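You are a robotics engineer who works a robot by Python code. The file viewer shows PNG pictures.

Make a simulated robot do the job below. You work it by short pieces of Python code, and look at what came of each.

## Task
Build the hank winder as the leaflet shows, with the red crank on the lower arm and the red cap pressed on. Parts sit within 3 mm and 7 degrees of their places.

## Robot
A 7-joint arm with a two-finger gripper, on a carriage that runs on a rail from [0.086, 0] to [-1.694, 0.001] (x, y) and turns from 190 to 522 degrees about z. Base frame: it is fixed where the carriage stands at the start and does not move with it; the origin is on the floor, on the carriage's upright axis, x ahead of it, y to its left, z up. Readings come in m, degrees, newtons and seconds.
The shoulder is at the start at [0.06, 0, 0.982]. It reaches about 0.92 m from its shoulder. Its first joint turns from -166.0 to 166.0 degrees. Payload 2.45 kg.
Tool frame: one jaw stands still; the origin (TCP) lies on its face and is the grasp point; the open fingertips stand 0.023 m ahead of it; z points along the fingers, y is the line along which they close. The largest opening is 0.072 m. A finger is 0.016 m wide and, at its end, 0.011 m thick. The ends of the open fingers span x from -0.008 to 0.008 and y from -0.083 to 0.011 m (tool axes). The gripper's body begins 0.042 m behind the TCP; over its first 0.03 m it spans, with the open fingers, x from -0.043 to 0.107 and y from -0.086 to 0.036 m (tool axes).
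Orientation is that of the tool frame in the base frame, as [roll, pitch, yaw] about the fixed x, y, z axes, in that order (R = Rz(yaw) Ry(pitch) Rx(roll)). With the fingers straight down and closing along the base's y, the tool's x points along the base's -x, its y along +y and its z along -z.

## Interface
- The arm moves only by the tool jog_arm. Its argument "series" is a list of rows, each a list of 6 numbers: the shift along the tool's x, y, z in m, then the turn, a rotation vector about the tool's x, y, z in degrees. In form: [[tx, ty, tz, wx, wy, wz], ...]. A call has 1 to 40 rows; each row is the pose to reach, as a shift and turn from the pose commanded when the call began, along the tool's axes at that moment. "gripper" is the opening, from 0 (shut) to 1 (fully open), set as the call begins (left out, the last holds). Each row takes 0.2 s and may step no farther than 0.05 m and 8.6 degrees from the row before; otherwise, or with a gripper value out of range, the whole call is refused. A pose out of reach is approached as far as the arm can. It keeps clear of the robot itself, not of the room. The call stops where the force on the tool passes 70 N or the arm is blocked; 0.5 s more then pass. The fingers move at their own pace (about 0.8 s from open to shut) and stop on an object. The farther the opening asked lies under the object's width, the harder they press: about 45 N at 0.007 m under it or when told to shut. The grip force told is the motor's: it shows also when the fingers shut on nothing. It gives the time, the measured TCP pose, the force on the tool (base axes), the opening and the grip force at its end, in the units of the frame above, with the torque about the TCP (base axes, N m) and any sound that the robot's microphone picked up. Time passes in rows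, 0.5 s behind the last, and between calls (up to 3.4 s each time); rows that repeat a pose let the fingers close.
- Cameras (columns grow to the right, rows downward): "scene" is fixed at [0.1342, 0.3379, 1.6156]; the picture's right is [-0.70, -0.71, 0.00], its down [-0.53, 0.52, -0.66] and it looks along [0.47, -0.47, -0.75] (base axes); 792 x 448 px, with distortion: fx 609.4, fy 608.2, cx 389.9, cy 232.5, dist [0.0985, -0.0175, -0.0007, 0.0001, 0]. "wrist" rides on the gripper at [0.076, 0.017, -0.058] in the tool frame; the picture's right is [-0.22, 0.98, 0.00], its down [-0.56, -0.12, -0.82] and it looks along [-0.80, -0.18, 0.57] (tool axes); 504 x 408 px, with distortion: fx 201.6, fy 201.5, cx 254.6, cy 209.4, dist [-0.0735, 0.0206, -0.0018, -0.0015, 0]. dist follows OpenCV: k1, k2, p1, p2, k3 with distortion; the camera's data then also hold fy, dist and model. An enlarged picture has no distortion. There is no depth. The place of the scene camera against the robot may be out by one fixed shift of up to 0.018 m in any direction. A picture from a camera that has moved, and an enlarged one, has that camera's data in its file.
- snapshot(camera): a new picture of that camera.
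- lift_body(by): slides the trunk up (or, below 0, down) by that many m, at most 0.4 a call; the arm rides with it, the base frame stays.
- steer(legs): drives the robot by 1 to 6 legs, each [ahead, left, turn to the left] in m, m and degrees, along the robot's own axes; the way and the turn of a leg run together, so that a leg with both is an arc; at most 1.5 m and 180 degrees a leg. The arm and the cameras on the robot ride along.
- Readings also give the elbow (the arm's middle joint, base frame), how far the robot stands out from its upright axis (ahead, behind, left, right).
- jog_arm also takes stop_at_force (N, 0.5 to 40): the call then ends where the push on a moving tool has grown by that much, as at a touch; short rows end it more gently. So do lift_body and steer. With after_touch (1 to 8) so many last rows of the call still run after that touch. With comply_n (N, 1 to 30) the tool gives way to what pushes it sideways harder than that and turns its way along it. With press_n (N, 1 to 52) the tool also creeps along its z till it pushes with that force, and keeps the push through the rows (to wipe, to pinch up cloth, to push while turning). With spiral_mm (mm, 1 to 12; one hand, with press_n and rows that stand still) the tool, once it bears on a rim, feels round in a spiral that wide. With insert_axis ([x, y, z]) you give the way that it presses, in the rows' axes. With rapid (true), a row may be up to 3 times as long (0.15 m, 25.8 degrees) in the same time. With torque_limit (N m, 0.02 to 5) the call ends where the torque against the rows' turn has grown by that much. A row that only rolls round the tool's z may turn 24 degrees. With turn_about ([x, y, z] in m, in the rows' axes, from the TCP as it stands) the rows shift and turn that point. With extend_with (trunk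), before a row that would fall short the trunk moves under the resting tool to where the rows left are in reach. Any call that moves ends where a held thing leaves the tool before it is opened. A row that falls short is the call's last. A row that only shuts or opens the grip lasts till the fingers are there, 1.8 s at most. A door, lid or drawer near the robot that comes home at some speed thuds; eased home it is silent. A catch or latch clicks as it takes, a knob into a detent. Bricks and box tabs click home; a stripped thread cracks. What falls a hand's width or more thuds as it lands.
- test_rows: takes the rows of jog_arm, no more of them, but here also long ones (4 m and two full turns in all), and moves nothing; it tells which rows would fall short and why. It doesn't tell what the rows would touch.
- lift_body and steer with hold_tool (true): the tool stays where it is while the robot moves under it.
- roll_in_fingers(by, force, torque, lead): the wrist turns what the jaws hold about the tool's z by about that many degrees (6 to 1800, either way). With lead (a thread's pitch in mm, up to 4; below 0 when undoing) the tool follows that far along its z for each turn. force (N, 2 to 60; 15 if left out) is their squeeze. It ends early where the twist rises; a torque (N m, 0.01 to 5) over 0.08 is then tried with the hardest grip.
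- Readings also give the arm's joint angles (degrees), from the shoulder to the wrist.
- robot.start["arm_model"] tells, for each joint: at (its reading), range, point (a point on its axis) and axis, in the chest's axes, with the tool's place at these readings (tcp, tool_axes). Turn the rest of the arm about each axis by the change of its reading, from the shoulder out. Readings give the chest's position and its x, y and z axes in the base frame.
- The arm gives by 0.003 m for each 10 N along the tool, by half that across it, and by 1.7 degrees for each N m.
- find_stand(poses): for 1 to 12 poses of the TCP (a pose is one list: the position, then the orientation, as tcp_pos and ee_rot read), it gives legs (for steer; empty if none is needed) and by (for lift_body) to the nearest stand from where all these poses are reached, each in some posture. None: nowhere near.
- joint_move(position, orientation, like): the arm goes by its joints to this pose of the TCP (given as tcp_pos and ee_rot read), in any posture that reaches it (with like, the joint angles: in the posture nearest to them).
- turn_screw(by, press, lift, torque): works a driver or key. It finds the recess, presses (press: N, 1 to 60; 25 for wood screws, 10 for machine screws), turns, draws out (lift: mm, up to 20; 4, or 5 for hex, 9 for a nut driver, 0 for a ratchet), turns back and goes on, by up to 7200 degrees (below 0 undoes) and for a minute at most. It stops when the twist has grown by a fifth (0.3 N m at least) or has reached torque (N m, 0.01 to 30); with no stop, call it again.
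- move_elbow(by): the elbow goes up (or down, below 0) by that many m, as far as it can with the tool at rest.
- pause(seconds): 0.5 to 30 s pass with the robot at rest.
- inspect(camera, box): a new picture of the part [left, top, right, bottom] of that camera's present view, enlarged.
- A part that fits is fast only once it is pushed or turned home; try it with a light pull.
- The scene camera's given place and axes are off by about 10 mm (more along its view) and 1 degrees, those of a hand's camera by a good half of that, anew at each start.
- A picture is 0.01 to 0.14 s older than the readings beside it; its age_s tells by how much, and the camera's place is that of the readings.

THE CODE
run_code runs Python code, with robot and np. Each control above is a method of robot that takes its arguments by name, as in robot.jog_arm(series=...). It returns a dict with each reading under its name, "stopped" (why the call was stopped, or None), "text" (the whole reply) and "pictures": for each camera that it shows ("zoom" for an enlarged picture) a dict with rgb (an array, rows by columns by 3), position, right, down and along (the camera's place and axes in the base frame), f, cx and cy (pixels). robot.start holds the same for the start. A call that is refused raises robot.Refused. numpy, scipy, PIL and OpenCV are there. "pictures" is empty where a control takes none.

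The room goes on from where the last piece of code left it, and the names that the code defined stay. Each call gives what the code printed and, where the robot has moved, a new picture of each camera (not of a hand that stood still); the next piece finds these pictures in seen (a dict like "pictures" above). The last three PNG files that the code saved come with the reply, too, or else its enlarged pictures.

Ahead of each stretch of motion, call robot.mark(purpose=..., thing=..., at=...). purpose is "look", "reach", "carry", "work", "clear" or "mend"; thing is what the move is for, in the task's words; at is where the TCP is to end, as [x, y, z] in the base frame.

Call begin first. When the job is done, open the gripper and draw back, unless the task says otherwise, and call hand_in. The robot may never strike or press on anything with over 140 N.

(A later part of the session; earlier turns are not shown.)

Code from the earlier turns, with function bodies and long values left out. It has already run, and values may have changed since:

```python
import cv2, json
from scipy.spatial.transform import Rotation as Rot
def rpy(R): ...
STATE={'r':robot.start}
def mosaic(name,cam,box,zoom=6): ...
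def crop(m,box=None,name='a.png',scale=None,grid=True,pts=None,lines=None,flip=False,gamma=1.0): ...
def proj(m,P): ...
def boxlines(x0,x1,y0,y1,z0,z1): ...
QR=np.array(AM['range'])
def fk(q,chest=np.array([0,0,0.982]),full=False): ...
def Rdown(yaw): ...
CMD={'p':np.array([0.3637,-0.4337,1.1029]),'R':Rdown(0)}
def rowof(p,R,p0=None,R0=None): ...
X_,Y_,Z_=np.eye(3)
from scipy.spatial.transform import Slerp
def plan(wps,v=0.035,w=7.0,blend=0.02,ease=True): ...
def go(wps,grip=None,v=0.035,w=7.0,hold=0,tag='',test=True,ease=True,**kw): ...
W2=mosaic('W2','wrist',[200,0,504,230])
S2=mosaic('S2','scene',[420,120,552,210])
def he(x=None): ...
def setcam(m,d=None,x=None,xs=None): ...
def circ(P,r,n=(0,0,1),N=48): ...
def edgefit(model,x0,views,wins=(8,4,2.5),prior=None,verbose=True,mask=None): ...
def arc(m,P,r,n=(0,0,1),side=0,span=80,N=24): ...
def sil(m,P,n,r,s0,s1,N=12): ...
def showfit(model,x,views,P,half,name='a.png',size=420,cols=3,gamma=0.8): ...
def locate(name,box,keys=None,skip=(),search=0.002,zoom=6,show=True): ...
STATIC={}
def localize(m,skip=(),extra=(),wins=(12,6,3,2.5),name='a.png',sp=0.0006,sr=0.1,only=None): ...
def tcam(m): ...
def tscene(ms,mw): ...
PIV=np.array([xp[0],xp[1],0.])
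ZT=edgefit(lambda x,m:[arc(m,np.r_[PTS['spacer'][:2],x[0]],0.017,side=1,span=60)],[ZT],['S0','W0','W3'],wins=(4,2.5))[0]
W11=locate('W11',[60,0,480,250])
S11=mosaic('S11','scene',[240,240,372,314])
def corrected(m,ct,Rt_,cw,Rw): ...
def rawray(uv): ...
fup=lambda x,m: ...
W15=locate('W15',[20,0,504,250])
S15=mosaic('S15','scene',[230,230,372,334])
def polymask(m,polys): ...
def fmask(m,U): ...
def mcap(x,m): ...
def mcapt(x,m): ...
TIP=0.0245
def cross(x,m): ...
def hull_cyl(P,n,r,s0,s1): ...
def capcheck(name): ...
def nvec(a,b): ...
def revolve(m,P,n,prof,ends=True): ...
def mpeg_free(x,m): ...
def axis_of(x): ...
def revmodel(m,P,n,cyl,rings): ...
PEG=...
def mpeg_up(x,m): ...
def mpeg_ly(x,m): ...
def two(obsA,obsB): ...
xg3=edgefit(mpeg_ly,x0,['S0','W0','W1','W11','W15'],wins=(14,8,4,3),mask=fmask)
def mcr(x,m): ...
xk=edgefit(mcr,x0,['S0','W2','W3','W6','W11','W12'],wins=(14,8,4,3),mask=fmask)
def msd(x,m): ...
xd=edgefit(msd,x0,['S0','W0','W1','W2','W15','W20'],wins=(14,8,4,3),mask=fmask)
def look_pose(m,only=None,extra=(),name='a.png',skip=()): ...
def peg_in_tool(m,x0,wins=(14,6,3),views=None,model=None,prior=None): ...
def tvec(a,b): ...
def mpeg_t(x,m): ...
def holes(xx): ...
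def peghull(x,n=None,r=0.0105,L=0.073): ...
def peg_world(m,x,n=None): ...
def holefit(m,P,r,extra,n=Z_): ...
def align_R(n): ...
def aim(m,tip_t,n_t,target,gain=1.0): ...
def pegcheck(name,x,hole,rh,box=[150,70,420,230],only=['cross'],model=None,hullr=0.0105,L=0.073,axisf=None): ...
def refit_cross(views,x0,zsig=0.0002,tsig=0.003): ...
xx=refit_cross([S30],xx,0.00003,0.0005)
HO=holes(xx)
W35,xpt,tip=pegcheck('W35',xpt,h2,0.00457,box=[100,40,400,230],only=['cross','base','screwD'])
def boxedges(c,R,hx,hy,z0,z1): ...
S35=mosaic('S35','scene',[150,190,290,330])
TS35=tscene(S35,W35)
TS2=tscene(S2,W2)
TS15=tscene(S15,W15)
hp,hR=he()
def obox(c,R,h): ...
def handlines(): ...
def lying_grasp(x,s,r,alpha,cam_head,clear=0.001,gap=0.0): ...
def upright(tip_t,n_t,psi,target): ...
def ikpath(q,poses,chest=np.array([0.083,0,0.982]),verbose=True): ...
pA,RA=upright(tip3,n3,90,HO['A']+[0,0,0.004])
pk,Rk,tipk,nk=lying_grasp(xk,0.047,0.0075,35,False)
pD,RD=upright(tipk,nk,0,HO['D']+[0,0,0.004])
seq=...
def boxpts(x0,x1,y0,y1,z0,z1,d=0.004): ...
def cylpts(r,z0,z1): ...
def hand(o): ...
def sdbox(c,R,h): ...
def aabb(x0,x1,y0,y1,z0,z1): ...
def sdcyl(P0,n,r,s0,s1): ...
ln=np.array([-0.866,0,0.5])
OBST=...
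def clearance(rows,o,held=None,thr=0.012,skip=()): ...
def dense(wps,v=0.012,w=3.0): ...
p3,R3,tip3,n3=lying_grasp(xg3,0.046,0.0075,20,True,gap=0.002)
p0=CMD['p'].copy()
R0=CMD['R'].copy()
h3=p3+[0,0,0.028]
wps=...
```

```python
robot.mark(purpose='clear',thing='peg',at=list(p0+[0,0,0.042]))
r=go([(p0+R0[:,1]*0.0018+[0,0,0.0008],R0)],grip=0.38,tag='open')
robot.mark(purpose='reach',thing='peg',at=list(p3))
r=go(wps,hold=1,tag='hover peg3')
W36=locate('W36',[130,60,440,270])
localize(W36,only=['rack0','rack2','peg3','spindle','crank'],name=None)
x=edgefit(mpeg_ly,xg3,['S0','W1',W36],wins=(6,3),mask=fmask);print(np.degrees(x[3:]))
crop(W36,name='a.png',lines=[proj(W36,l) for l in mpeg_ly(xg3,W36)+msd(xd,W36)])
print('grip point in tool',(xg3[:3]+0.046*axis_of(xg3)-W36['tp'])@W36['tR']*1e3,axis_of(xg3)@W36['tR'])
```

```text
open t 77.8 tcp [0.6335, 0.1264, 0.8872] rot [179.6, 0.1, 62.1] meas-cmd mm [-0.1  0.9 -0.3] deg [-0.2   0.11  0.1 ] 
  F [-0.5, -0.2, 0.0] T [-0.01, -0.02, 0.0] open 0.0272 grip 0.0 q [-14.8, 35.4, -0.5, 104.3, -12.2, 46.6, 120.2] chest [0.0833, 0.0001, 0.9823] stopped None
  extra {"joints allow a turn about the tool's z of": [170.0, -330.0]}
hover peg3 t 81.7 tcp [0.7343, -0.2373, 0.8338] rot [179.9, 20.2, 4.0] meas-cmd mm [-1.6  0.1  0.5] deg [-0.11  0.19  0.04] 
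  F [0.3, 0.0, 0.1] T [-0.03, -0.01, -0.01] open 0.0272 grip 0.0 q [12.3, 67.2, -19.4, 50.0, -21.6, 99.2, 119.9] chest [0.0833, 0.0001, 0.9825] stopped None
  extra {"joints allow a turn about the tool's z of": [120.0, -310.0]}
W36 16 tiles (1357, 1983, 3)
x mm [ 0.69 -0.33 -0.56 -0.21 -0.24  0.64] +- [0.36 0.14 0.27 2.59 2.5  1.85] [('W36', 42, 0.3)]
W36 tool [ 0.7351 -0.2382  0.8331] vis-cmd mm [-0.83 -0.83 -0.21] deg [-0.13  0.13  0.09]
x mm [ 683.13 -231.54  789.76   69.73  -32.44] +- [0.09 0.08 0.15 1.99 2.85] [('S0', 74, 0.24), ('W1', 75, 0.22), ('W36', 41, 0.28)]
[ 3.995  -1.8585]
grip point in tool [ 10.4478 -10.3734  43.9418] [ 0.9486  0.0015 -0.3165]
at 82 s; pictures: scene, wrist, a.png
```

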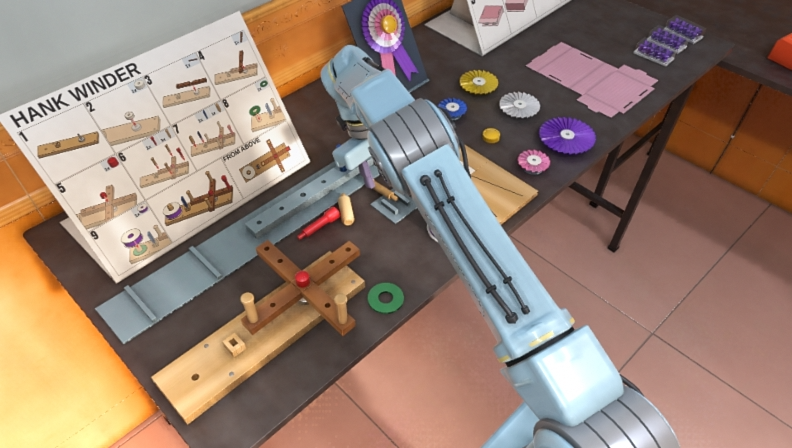

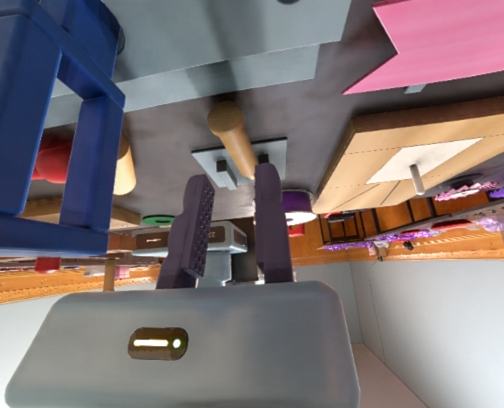

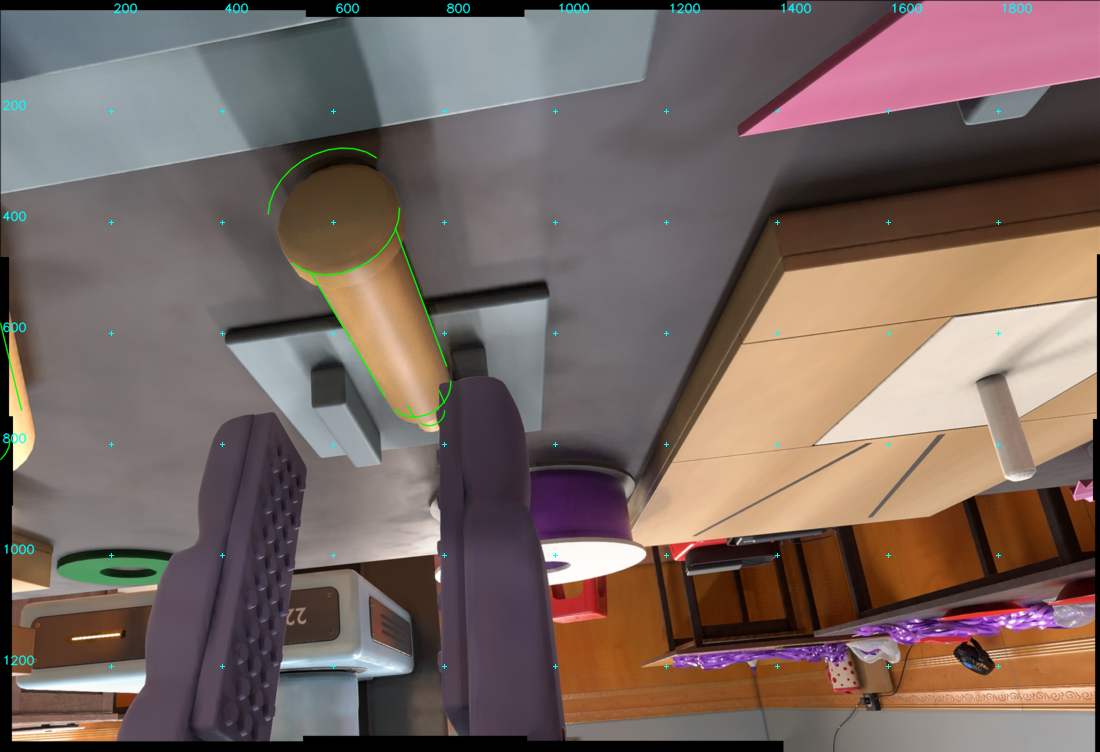

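```python
OFF=W36['tp']-CMD['p']
p3,R3,tip3,n3=lying_grasp(xg3,0.046,0.0075,20,True,gap=0.0018,clear=0.001)
r=go([(p3-OFF+[0,0,0.02],R3),(p3-OFF,R3)],tag='down',stop_at_force=3)
W37=locate('W37',[150,110,400,250])
localize(W37,only=['peg3'],name=None)
print('grip point in tool',(xg3[:3]+0.046*axis_of(xg3)-W37['tp'])@W37['tR']*1e3,axis_of(xg3)@W37['tR'])
clearance([(W37['tp'],W37['tR'])],0.027,thr=0.006)
crop(W37,name='a.png',lines=[proj(W37,l) for l in mpeg_ly(xg3,W37)],gamma=0.6)
```

```text
down t 83.3 tcp [0.7375, -0.2346, 0.8045] rot [179.9, 20.2, 4.0] meas-cmd mm [ 0.8  1.7 -1. ] deg [-0.11  0.19  0.04] 
  F [1.0, -0.5, -1.4] T [0.01, 0.01, 0.03] open 0.0272 grip 0.1 q [12.2, 69.5, -19.1, 50.0, -19.9, 96.3, 121.7] chest [0.0833, 0.0001, 0.9825] stopped None
  extra {"joints allow a turn about the tool's z of": [110.0, -310.0]}
W37 12 tiles (888, 1565, 3)
x mm [ 1.01 -0.53 -0.51 -0.08 -0.28 -0.13] +- [0.63 0.22 0.33 2.61 2.35 2.11] [('W37', 32, 0.42)]
W37 tool [ 0.7384 -0.2356  0.8041] vis-cmd mm [ 1.64  0.76 -1.4 ] deg [-0.09  0.08  0.03]
grip point in tool [-2.7976 -7.9184 17.9285] [ 0.9489  0.0006 -0.3156]
clear<6 mm: [('mov', 'table', -0.2, 0), ('fix', 'table', -0.2, 0), ('fix', 'peg3', 0.4, 0), ('fix', 'peg3head', 5.2, 0), ('mov', 'cradle', 5.9, 0)]
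at 83 s; pictures: scene, wrist, a.png
```

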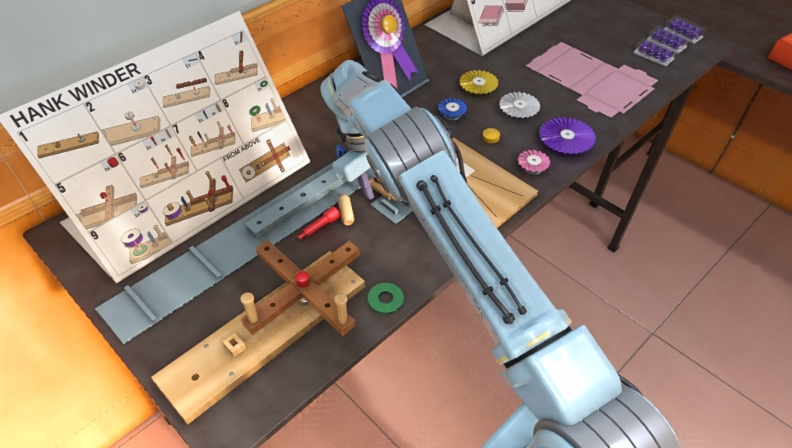

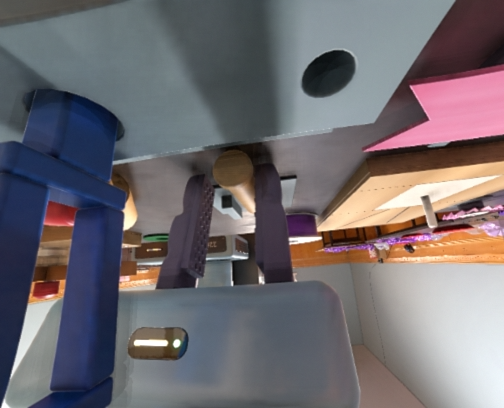

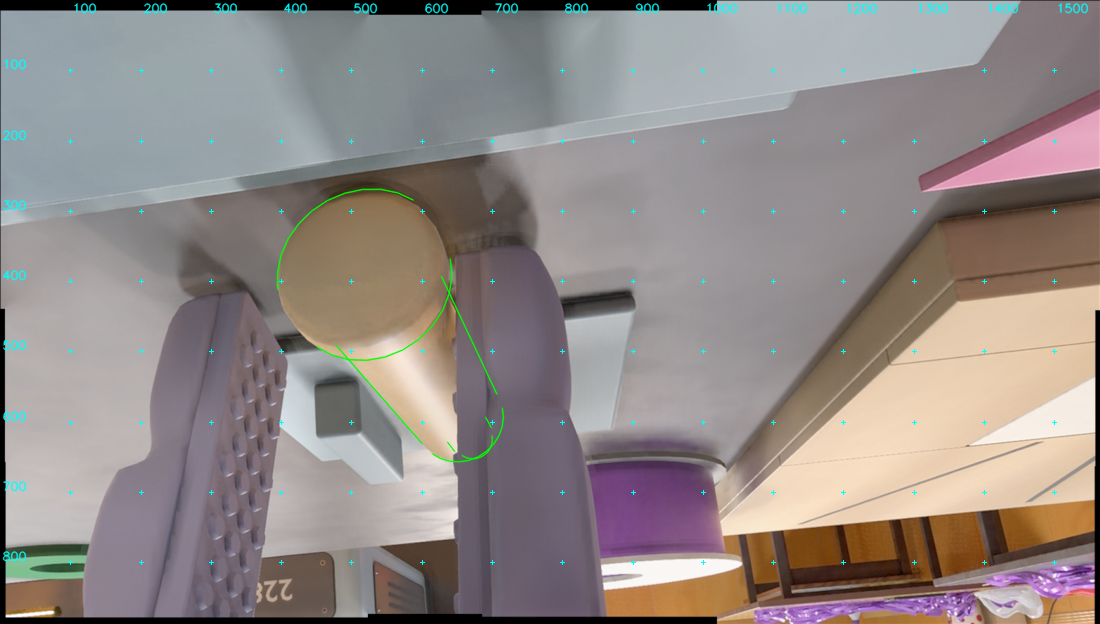

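```python
r=go([(CMD['p'],R3)],grip=0.0,hold=2,tag='grip',ease=False)
W38=locate('W38',[180,130,320,240])
tipw=xg3[:3];tip_t=(tipw-W37['tp'])@W37['tR'];n_t=axis_of(xg3)@W37['tR'];tip_t[1]=-0.0076
print(tip_t,n_t)
def gen_n(x): # axis in the tool x-z plane: angle from -z toward +x, and a small y part
    n=np.array([np.sin(x[3]),x[4],-np.cos(x[3])]);return n/np.linalg.norm(n)
def mpeg_g(x,m): return revmodel(m,x[:3],gen_n(x),**PEG)
x3t=np.r_[tip_t,np.arctan2(n_t[0],-n_t[2]),0]
T38=tcam(W38)
showfit(mpeg_g,x3t,[T38],np.array([0,-0.008,0.018]),0.03,size=600,gamma=0.6)
```

```text
grip t 84.5 tcp [0.7379, -0.2346, 0.8045] rot [180.0, 20.2, 4.0] meas-cmd mm [ 1.2  1.7 -1. ] deg [-0.01  0.2   0.01] 
  F [-0.4, 0.9, -0.1] T [0.03, 0.01, -0.03] open 0.0136 grip 45.3 q [12.2, 69.5, -19.1, 49.9, -19.9, 96.4, 121.7] chest [0.0834, 0.0002, 0.9825] stopped None
  extra {'mean force': [-0.08, 0.44, 0.25], "joints allow a turn about the tool's z of": [110.0, -310.0]}
W38 4 tiles (670, 856, 3)
[-0.0464 -0.0076  0.0324] [ 0.9489  0.0006 -0.3156]
at 85 s; pictures: scene, wrist, a.png
```

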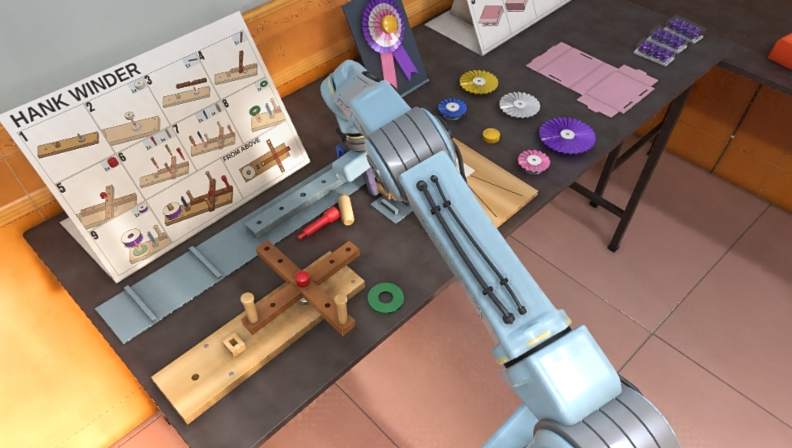

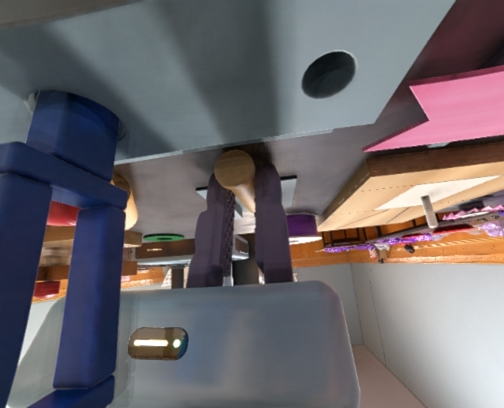

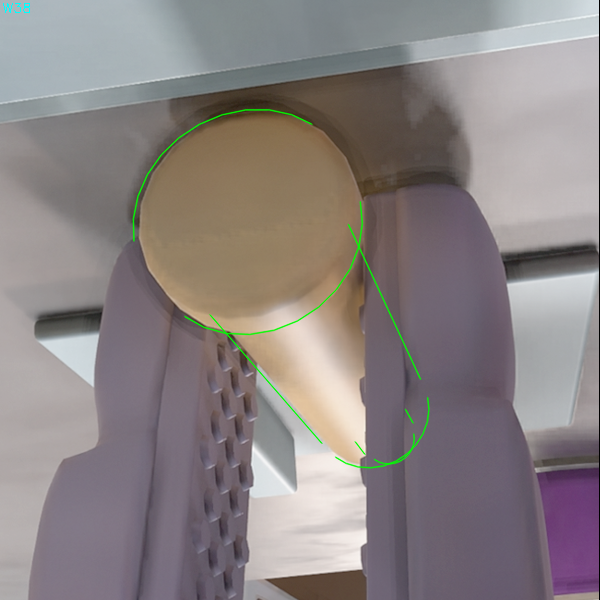

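```python
x3t[1]=-0.0073
for k in('peg3','peg3head'): OBST.pop(k)
STATIC.pop('peg3')
S38=mosaic('S38','scene',[230,230,372,344]);setcam(S38)
xx=refit_cross([S38],xx,0.00003,0.0005);HO=holes(xx)
def heldpts(x,n,L=0.072,r=0.0095): return np.vstack([circ(x[:3]+n*s,0.004 if s<0.014 else r,n,12) for s in np.linspace(0,L,12)])
pA,RA=upright(x3t[:3],gen_n(x3t),90,HO['A']+[0,0,0.005])
p0=CMD['p'].copy()
Rm=Slerp([0,1],Rot.from_matrix([R3,RA]))
wps=[(p0+[0,-0.001,0.04],R3,0.02),(p0+[-0.003,0.002,0.085],Rm(0.08).as_matrix()),(pA+[0,-0.035,0.022],Rm(0.95).as_matrix()),(pA+[0,-0.004,0.01],RA,0.018),(pA,RA,0.008)]
clearance(dense(wps),0.015,held=heldpts(x3t,gen_n(x3t)),thr=0.02,skip=['table','cradle','rails'])
print(len(plan(wps)),robot.test_rows(series=[rowof(*a) for a in plan(wps)])['text'])
```

```text
S38 4 tiles (683, 857, 3)
low [ -0.22  -0.01 834.2 ] [90.54 -0.   -0.  ] up [ -0.15   0.19 834.2 ] [179.63  -0.     0.  ]
clear<20 mm: [('held', 'up', 5.0, 45), ('held', 'plate', 11.0, 0), ('cam', 'guide', 14.9, 0), ('body', 'guide', 17.6, 0)]
23 every row is in reach
at 85 s; pictures: scene, wrist, 832_zoom.png, 833_zoom.png, 834_zoom.png
```

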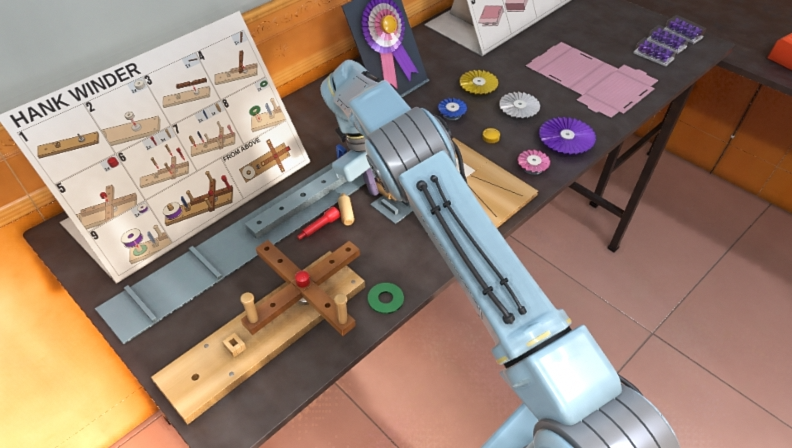

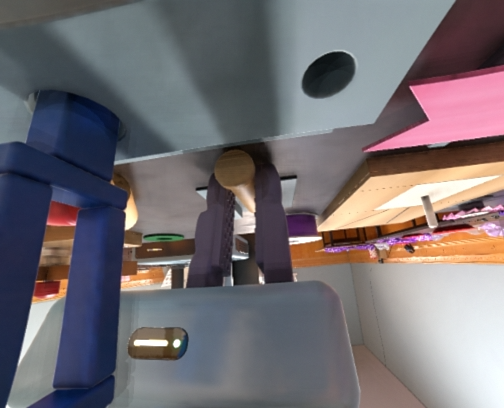

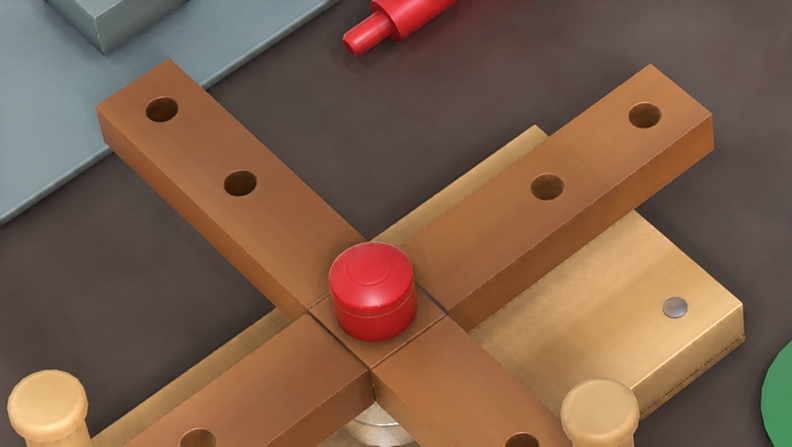

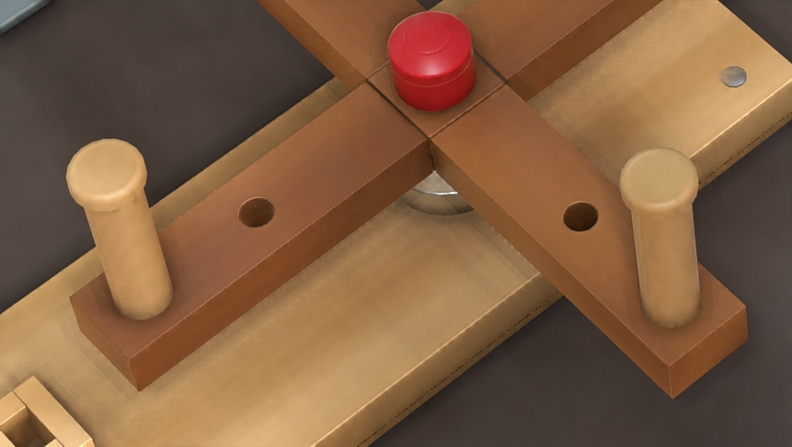

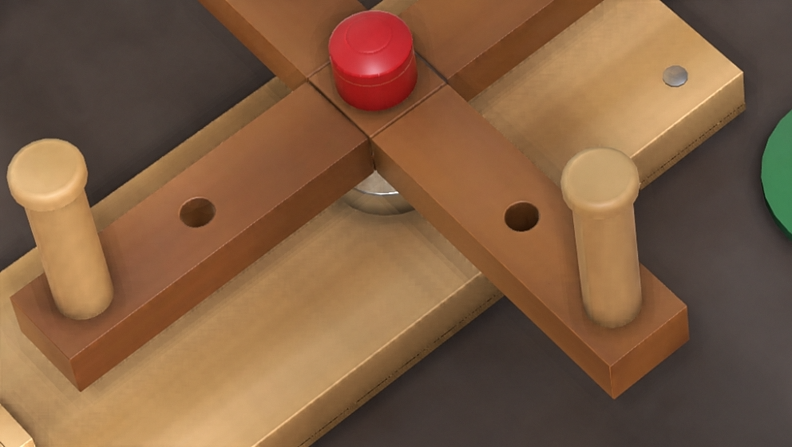

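```python
wps[0]=(p0+[0,0.0,0.04],R3,0.018)
robot.mark(purpose='carry',thing='peg',at=list(pA-[0,0,0.019]))
r=go(wps,hold=1,tag='hover hole A')
W39=locate('W39',[60,40,400,270])
S39=mosaic('S39','scene',[210,170,342,290]);setcam(S39)
localize(W39,extra=[peghull(x3t,gen_n(x3t))],skip=['edge','spindle','crank'])
tip,n=peg_world(W39,x3t,gen_n(x3t));print((tip-HO['A'])*1e3,n)
crop(S39,name='b.png',lines=[proj(S39,l) for l in mpeg_up(np.r_[tip,n[0]/n[2],n[1]/n[2]],S39)])
```

```text
hover hole A t 89.7 tcp [0.7286, 0.0161, 0.8937] rot [179.8, -71.4, 89.8] meas-cmd mm [-0.7 -1.3  0.2] deg [-0.2  -0.06 -0.39] 
  F [0.0, 0.3, 0.1] T [0.02, -0.01, -0.01] open 0.0136 grip 45.1 q [37.9, 65.3, 42.0, 81.4, 14.3, 75.8, 35.5] chest [0.0835, 0.0001, 0.9829] stopped None
  extra {"joints allow a turn about the tool's z of": [210.0, -260.0]}
W39 20 tiles (1477, 2175, 3)
S39 2 tiles (720, 797, 3)
x mm [-0.03 -0.87 -0.97 -0.61  2.32  0.43] +- [0.1  0.07 0.09 0.44 0.78 0.33] [('W39', 244, 0.56)]
W39 tool [0.7296 0.0146 0.892 ] vis-cmd mm [ 0.38 -2.73 -1.51] deg [-0.22  0.08 -0.25]
[ 0.3725 -2.9087  3.441 ] [0.0014 0.0038 1.    ]
at 90 s; pictures: scene, wrist, a.png, b.png
```

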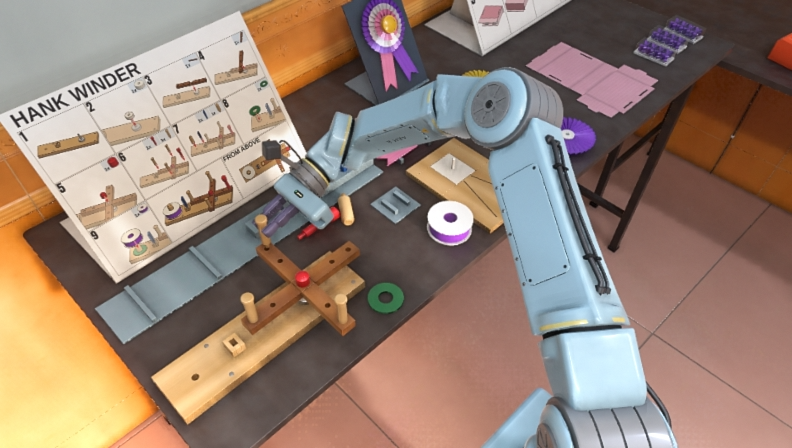

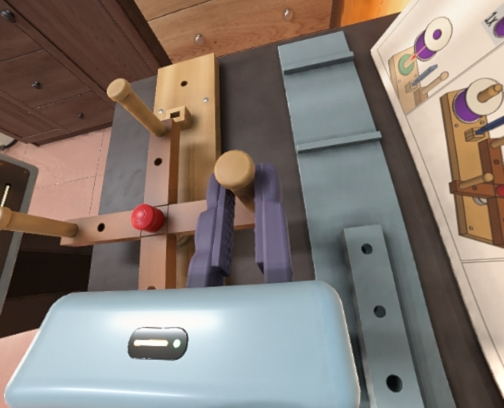

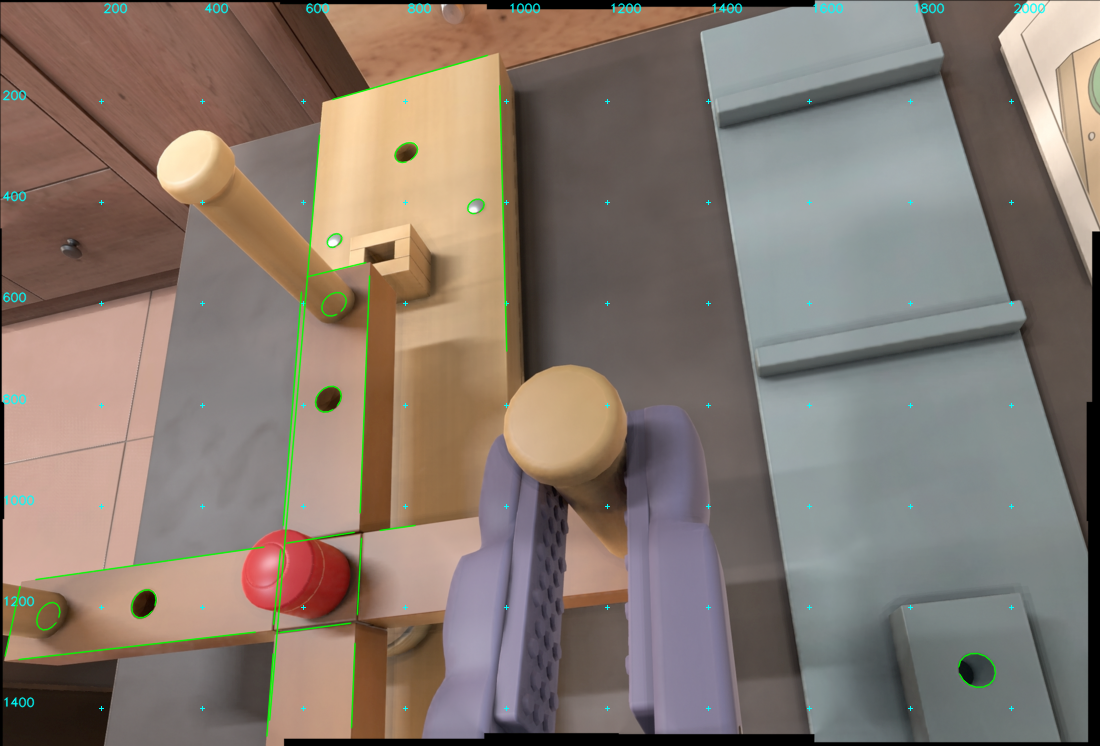

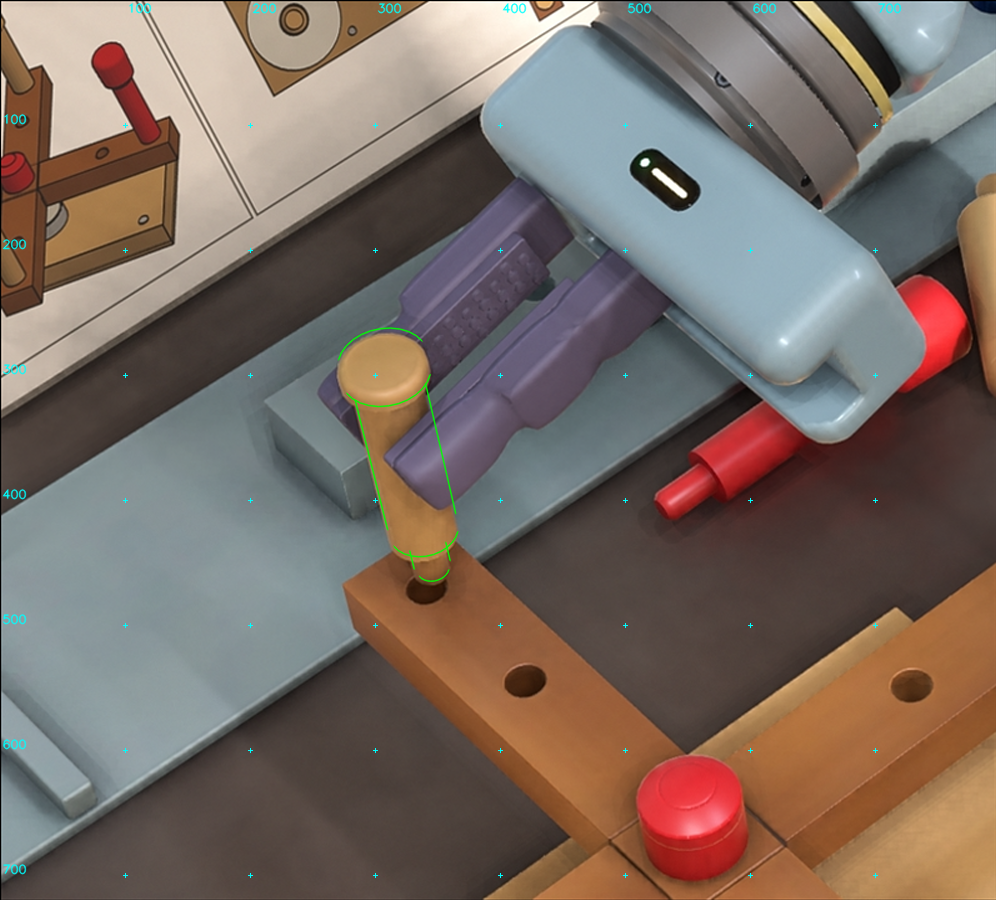

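```python
def scene_fingermask(ms,mw):
    T=tscene(ms,mw);M=np.ones(ms['rgb'].shape[:2],np.uint8);o=mw['opening']
    cy=T['cpos'][1]
    b=(-.009,.009,-o-.015,-o,-.04,.0245) if cy<-0.01 else (-.009,.009,0,.015,-.04,.0245)
    cv2.fillConvexPoly(M,cv2.convexHull(proj(T,np.vstack(boxlines(*b))).astype(np.int32)),0);T['M']=M;return T
TS39=scene_fingermask(S39,W39);T39=tcam(W39)
def mpeg_g2(x,m):
    if m['cam']=='wrist':
        n=gen_n(x);P=x[:3]
        return sil(m,P,n,0.0075,0.017,0.052,14)+[arc(m,P+n*0.0693,0.0094,n,-1,110,20),arc(m,P+n*0.014,0.0075,n,1,70,10)]
    return mpeg_g(x,m)
x3b=edgefit(mpeg_g2,x3t,[T39,TS39],wins=(8,4,3),mask=fmask)
showfit(mpeg_g2,x3b,[T39,TS39],x3b[:3]+gen_n(x3b)*0.04,0.04,size=600)
S39['M']=np.ones(S39['rgb'].shape[:2],np.uint8)
tip,n=peg_world(W39,x3b,gen_n(x3b))
hA=HO['A'];print((tip-hA)*1e3,n)
p1,Rn=aim(W39,x3b[:3],gen_n(x3b),hA+[0,-0.0004,0.003])
r=go([(p1,Rn,0.002),(p1-[0,0,0.0015],Rn,0.002)],tag='near',stop_at_force=3)
def tiltcheck(nw,ns,x,hole,rh,model,wbox,sbox,only=None,skip=(),r=0.0105,L=0.073,fit=True):
    mw=locate(nw,wbox);localize(mw,extra=[peghull(x,gen_n(x),r,L)],only=only,skip=skip,name=None)
    vs=[tcam(mw)]
    if sbox is not None:
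        ms=mosaic(ns,'scene',sbox);setcam(ms);vs.append(scene_fingermask(ms,mw))
    if fit: x=edgefit(model,x,vs,wins=(6,3),mask=fmask)
    tip,n=peg_world(mw,x,gen_n(x));print('tip - hole',(tip-hole)*1e3,'axis',n)
    showfit(lambda x_,m:model(x,m)+[(circ(hole,rh)-mw['tp'])@mw['tR']],x,vs,x[:3]+gen_n(x)*0.012,0.022,size=500,name='b.png')
    return mw,x,tip
W40,x3c,tip=tiltcheck('W40','S40',x3b,hA,0.00438,mpeg_g2,[60,40,400,270],[210,200,342,274],skip=['edge','spindle','crank'])
```

```text
x mm [ -47.18   -7.42   33.25 1252.31   -3.84] +- [0.11 0.15 0.12 2.73 2.7 ] [('W39', 22, 0.38), ('S39', 69, 0.17)]
[ 0.2495 -2.3864  2.4867] [-0.0024  0.0064  1.    ]
near t 90.6 tcp [0.7274, 0.0187, 0.892] rot [179.9, -72.2, 89.9] meas-cmd mm [-1.7 -0.3 -0.4] deg [ 0.23 -0.17 -0.2 ] 
  F [0.0, -0.8, -0.6] T [-0.02, -0.01, 0.0] open 0.0136 grip 44.8 q [37.9, 65.6, 42.3, 81.4, 14.7, 75.9, 35.3] chest [0.0834, 0.0001, 0.9829] stopped None
  extra {"joints allow a turn about the tool's z of": [210.0, -260.0]}
W40 20 tiles (1477, 2175, 3)
x mm [ 1.09 -1.82 -0.46 -1.23  2.34 -0.86] +- [0.11 0.08 0.09 0.47 0.85 0.36] [('W40', 239, 0.61)]
W40 tool [0.7301 0.0165 0.892 ] vis-cmd mm [ 0.94 -2.45 -0.43] deg [ 0.12 -0.04 -0.28]
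S40 1 tiles (450, 797, 3)
x mm [ -47.24   -7.43   33.25 1253.15   -3.82] +- [0.11 0.14 0.12 2.73 2.57] [('W40', 22, 0.15), ('S40', 69, 0.18)]
tip - hole [0.6764 0.1984 2.6063] axis [-0.0021 -0.005   1.    ]
at 91 s; pictures: scene, wrist, a.png, b.png
```

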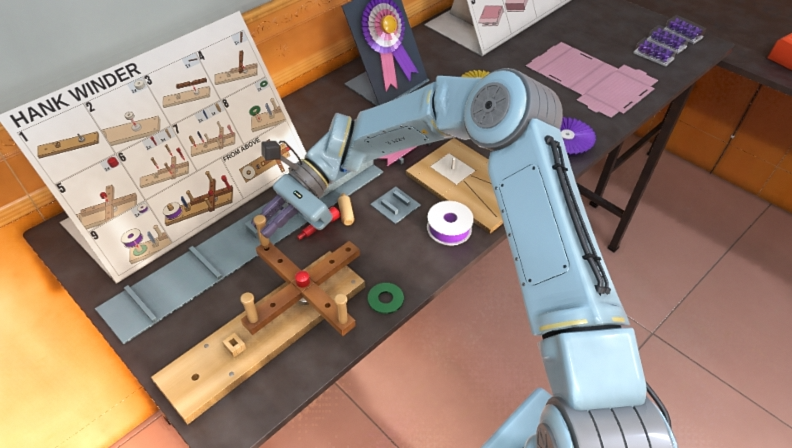

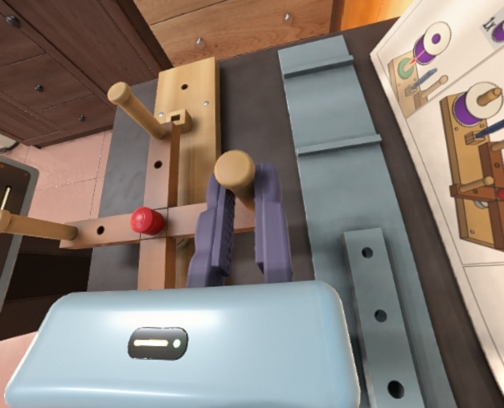

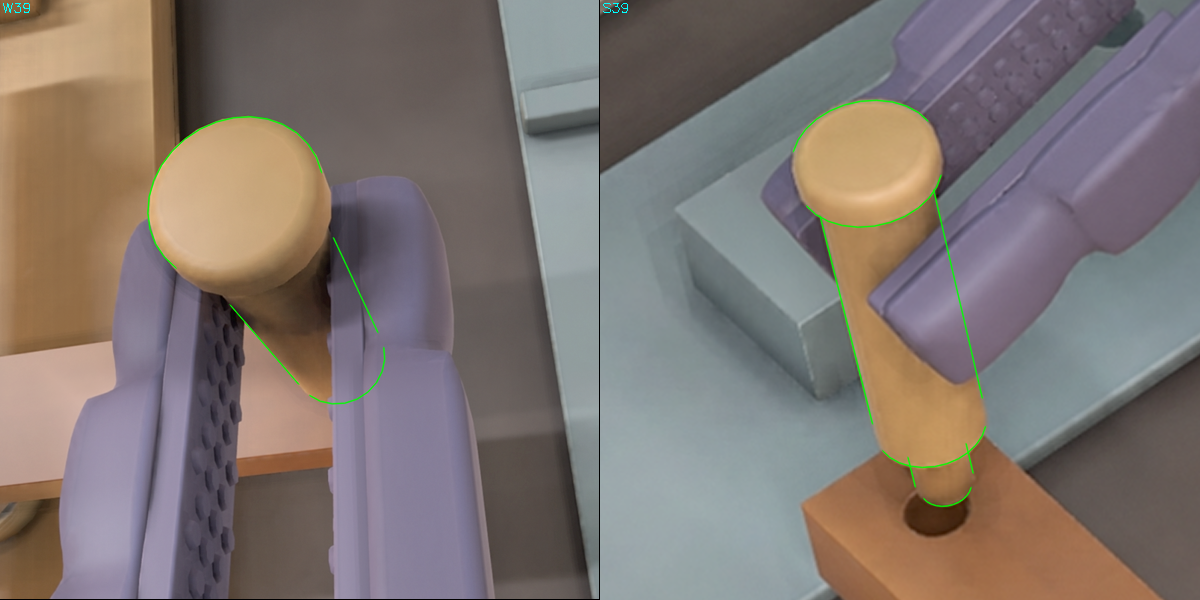

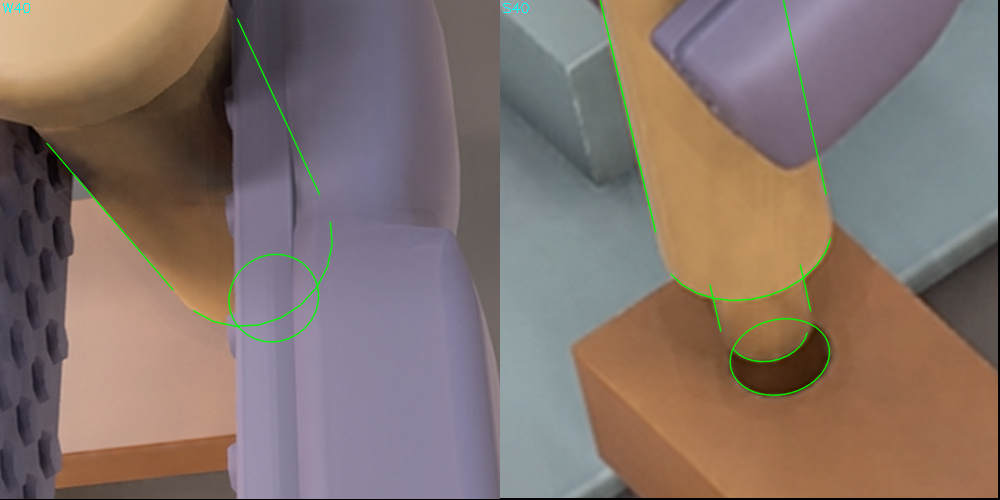

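```python
p1=CMD['p']+np.r_[-(tip-hA)[:2]*0.8,-0.001]
r=go([(p1,Rn,0.0015),(p1-[0,0,0.0156],Rn,0.004)],tag='insert',stop_at_force=4)
W41,x3d,tip=tiltcheck('W41','S41',x3c,hA,0.00438,mpeg_g2,[60,40,400,270],[210,200,342,274],skip=['edge','spindle','crank'],fit=False)
OBST['pegA']=sdcyl(hA,Z_,0.0095,0,0.058)
# crank: refit with the close view, and try placing directions
xk2=edgefit(mcr,xk,['S0','W2','W24','W30','W11','W6'],wins=(6,3),mask=fmask);print(np.degrees(xk2[3:5]))
showfit(mcr,xk2,['W30','W24'],xk2[:3]+0.045*axis_of(xk2),0.06,size=600,name='a.png')
```

```text
insert t 92.3 tcp [0.7292, 0.0173, 0.8764] rot [180.0, -72.0, 89.8] meas-cmd mm [ 0.6 -1.5  0.6] deg [ 0.03 -0.14 -0.2 ] 
  F [-0.2, 0.4, -0.2] T [0.0, 0.03, -0.02] open 0.0136 grip 45.2 q [37.7, 67.2, 41.7, 81.0, 14.5, 75.4, 34.4] chest [0.0834, 0.0001, 0.9829] stopped None
  extra {"joints allow a turn about the tool's z of": [210.0, -260.0]}
W41 20 tiles (1477, 2175, 3)
x mm [ 0.46 -0.9   0.06  0.75  0.99 -1.2 ] +- [0.12 0.06 0.08 0.45 1.   0.35] [('W41', 235, 0.82)]
W41 tool [0.7296 0.016  0.8768] vis-cmd mm [ 0.98 -2.81  1.01] deg [ 0.12 -0.09 -0.29]
S41 1 tiles (450, 797, 3)
tip - hole [  0.2318  -0.3209 -12.5566] axis [-0.0031 -0.005   1.    ]
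x mm [  739.81   -39.85   784.94 -1597.89    62.97     3.99     7.5     11.56    14.45] +- [0.04 0.04 0.06 0.97 1.41 0.04 0.02 0.05 0.05] [('S0', 67, 0.4), ('W2', 70, 0.29), ('W24', 70, 0.22), ('W30', 69, 0.2), ('W11', 67, 0.38), ('W6', 65, 0.56)]
[-91.5526   3.6077]
at 92 s; pictures: scene, wrist, b.png, a.png
```

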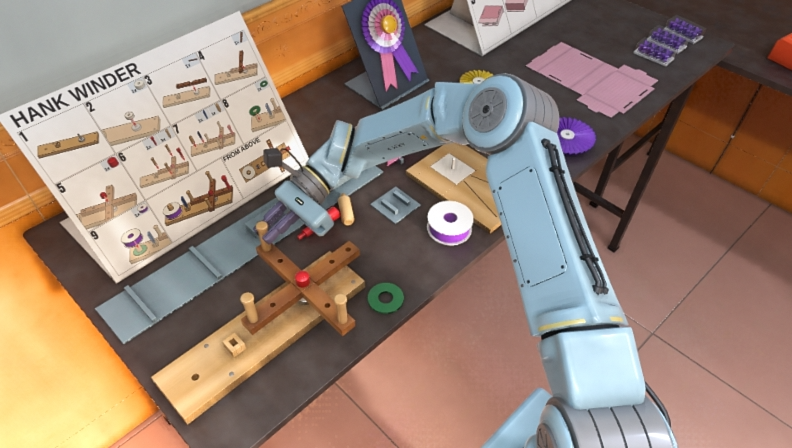

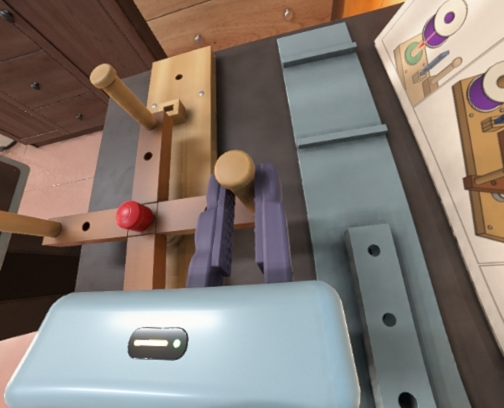

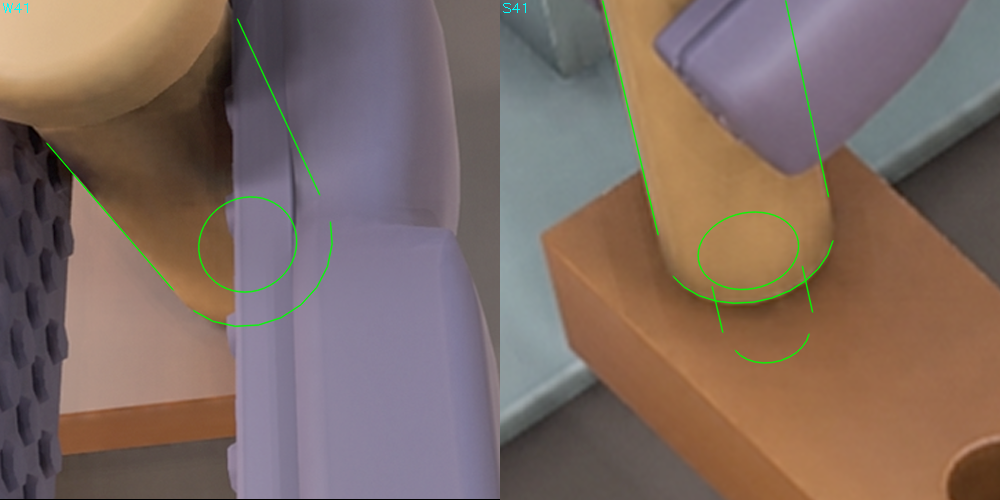

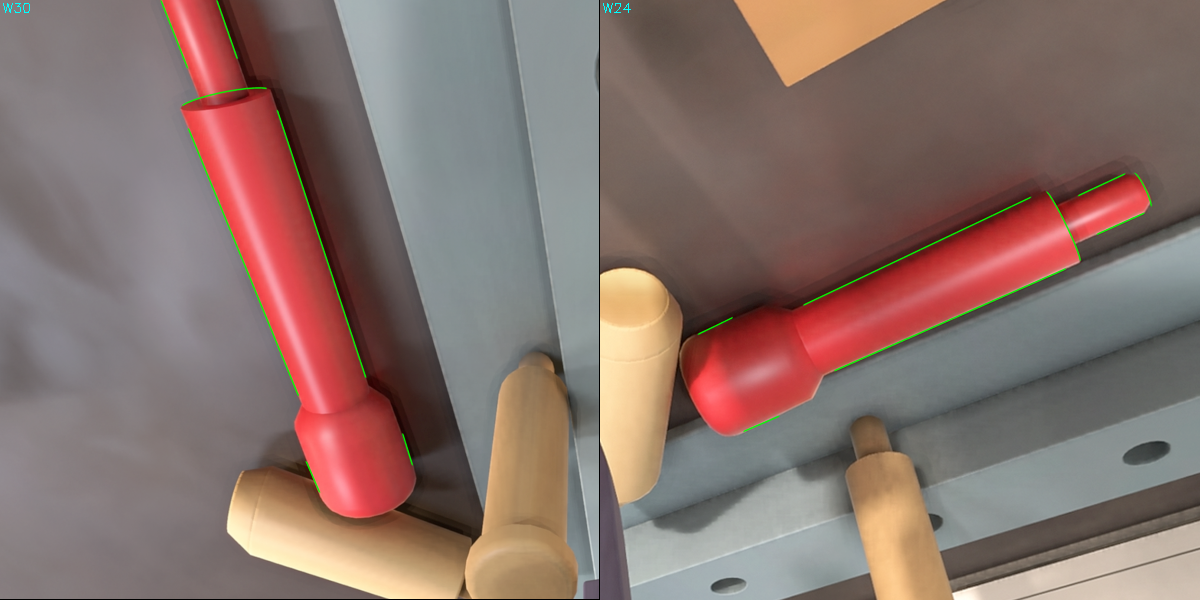

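```python
xk=xk2
OBST['crank']=sdcyl(xk[:3],axis_of(xk),0.0075,0,0.068);OBST['crankhead']=sdcyl(xk[:3],axis_of(xk),0.0115,0.068,0.090)
for al in(30,35,40):
    pk,Rk,tipk,nk=lying_grasp(xk,0.046,0.0075,al,False,gap=0.001,clear=0.0005);print(al,pk,tipk);clearance([(pk,Rk)],0.024,thr=0.016)
pk,Rk,tipk,nk=lying_grasp(xk,0.046,0.0075,35,False,gap=0.001,clear=0.0005)
qk=ikpath(STATE['r']['joint angles'],[(CMD['p']+[0,-0.04,0.005],CMD['R']),(pk+[0,0,0.04],Rk),(pk,Rk),(pk+[0,0,0.09],Rk)])
for psi in(20,45,70,90,120):
    pD,RD=upright(tipk,nk,psi,HO['D']+[0,0,-0.014]);print(psi,np.round(np.degrees(Rot.from_matrix(Rk.T@RD).magnitude())))
    ikpath(qk,[(pD+[0,0,0.03],RD),(pD,RD)]);clearance([(pD,RD)],0.024,thr=0.03,skip=['crank','crankhead'])
```

```text
30 [ 0.7468 -0.0955  0.8043] [ 0.0383 -0.0075  0.0444]
clear<16 mm: [('fix', 'table', 0.5, 0), ('mov', 'table', 0.5, 0), ('fix', 'crank', 1.0, 0), ('fix', 'plate', 1.9, 0), ('fix', 'crankhead', 4.8, 0), ('mov', 'crank', 8.0, 0), ('mov', 'crankhead', 8.3, 0)]
35 [ 0.7468 -0.0971  0.8037] [ 0.0359 -0.0075  0.0481]
clear<16 mm: [('fix', 'table', 0.5, 0), ('mov', 'table', 0.5, 0), ('fix', 'crank', 1.0, 0), ('fix', 'plate', 1.9, 0), ('fix', 'crankhead', 3.1, 0), ('mov', 'crankhead', 7.2, 0), ('mov', 'crank', 8.0, 0), ('mov', 'spindle', 14.1, 0), ('body', 'spindle', 14.8, 0)]
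40 [ 0.7467 -0.0987  0.803 ] [ 0.0333 -0.0075  0.0515]
clear<16 mm: [('fix', 'table', 0.5, 0), ('mov', 'table', 0.5, 0), ('fix', 'crank', 1.0, 0), ('fix', 'crankhead', 1.7, 0), ('fix', 'plate', 1.9, 0), ('mov', 'crankhead', 6.2, 0), ('mov', 'crank', 8.0, 0), ('body', 'spindle', 8.7, 0), ('mov', 'spindle', 11.5, 0)]
[40. 67. 41. 78. 10. 82. 33.] err 0.0 min|q6| 77 elbow [ 0.45 -0.23  1.11] wrist [ 0.73 -0.19  0.94]
[31. 59. 23. 73. -4. 71. 46.] err 0.0 min|q6| 71 elbow [ 0.47 -0.17  1.16] wrist [ 0.74 -0.2   0.99]
[31. 63. 23. 73. -3. 68. 46.] err 0.0 min|q6| 68 elbow [ 0.48 -0.18  1.14] wrist [ 0.74 -0.2   0.95]
[31. 55. 24. 72. -5. 77. 47.] err 0.0 min|q6| 69 elbow [ 0.45 -0.17  1.19] wrist [ 0.74 -0.2   1.04]
20 132.0
[ 45.  32.  33. 136. -25. -33.   2.] err 0.0 min|q6| 0 elbow [ 0.33 -0.16  1.31] wrist [ 0.48 -0.11  1.02]
[ 42.  36.  29. 136. -21. -38.  -2.] err 0.0 min|q6| 34 elbow [ 0.35 -0.16  1.29] wrist [ 0.48 -0.11  0.99]
clear<30 mm: [('fix', 'low', 22.6, 0), ('mov', 'low', 22.6, 0)]
45 149.0
[ 73.  57.  69. 126. -39.   6. -38.] err 0.0 min|q6| 6 elbow [ 0.28 -0.32  1.19] wrist [ 0.51 -0.17  1.02]
[ 71.  59.  65. 126. -39.   2. -38.] err 0.0 min|q6| 2 elbow [ 0.29 -0.32  1.18] wrist [ 0.51 -0.17  0.99]
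clear<30 mm: [('fix', 'low', 22.6, 0), ('mov', 'low', 22.6, 0)]
70 167.0
[ 73.  70.  79. 113. -39.  43. -76.] err 0.0 min|q6| 37 elbow [ 0.29 -0.36  1.11] wrist [ 0.57 -0.21  1.02]
[ 72.  73.  76. 113. -40.  40. -76.] err 0.0 min|q6| 40 elbow [ 0.3  -0.36  1.09] wrist [ 0.57 -0.21  0.99]
clear<30 mm: [('fix', 'low', 22.6, 0), ('mov', 'low', 22.7, 0)]
90 179.0
[  7.  45. -27. 101.  28. 102. 172.] err 0.0 min|q6| 77 elbow [ 0.45 -0.05  1.25] wrist [ 0.62 -0.22  1.02]
[  6.  48. -27. 102.  31. 101. 171.] err 0.0 min|q6| 101 elbow [ 0.46 -0.05  1.23] wrist [ 0.62 -0.22  0.99]
clear<30 mm: [('fix', 'low', 22.6, 0), ('mov', 'low', 23.0, 0)]
120 157.0
[  8.  51. -20.  85.  -0. 119. 158.] err 0.0 min|q6| 77 elbow [ 0.47 -0.06  1.21] wrist [ 0.7  -0.2   1.02]
[  8.  54. -20.  85.   3. 116. 158.] err 0.0 min|q6| 116 elbow [ 0.49 -0.06  1.19] wrist [ 0.7  -0.2   0.99]
clear<30 mm: [('fix', 'low', 22.6, 0), ('mov', 'low', 22.7, 0)]
at 92 s; pictures: none, as the robot has not moved
```

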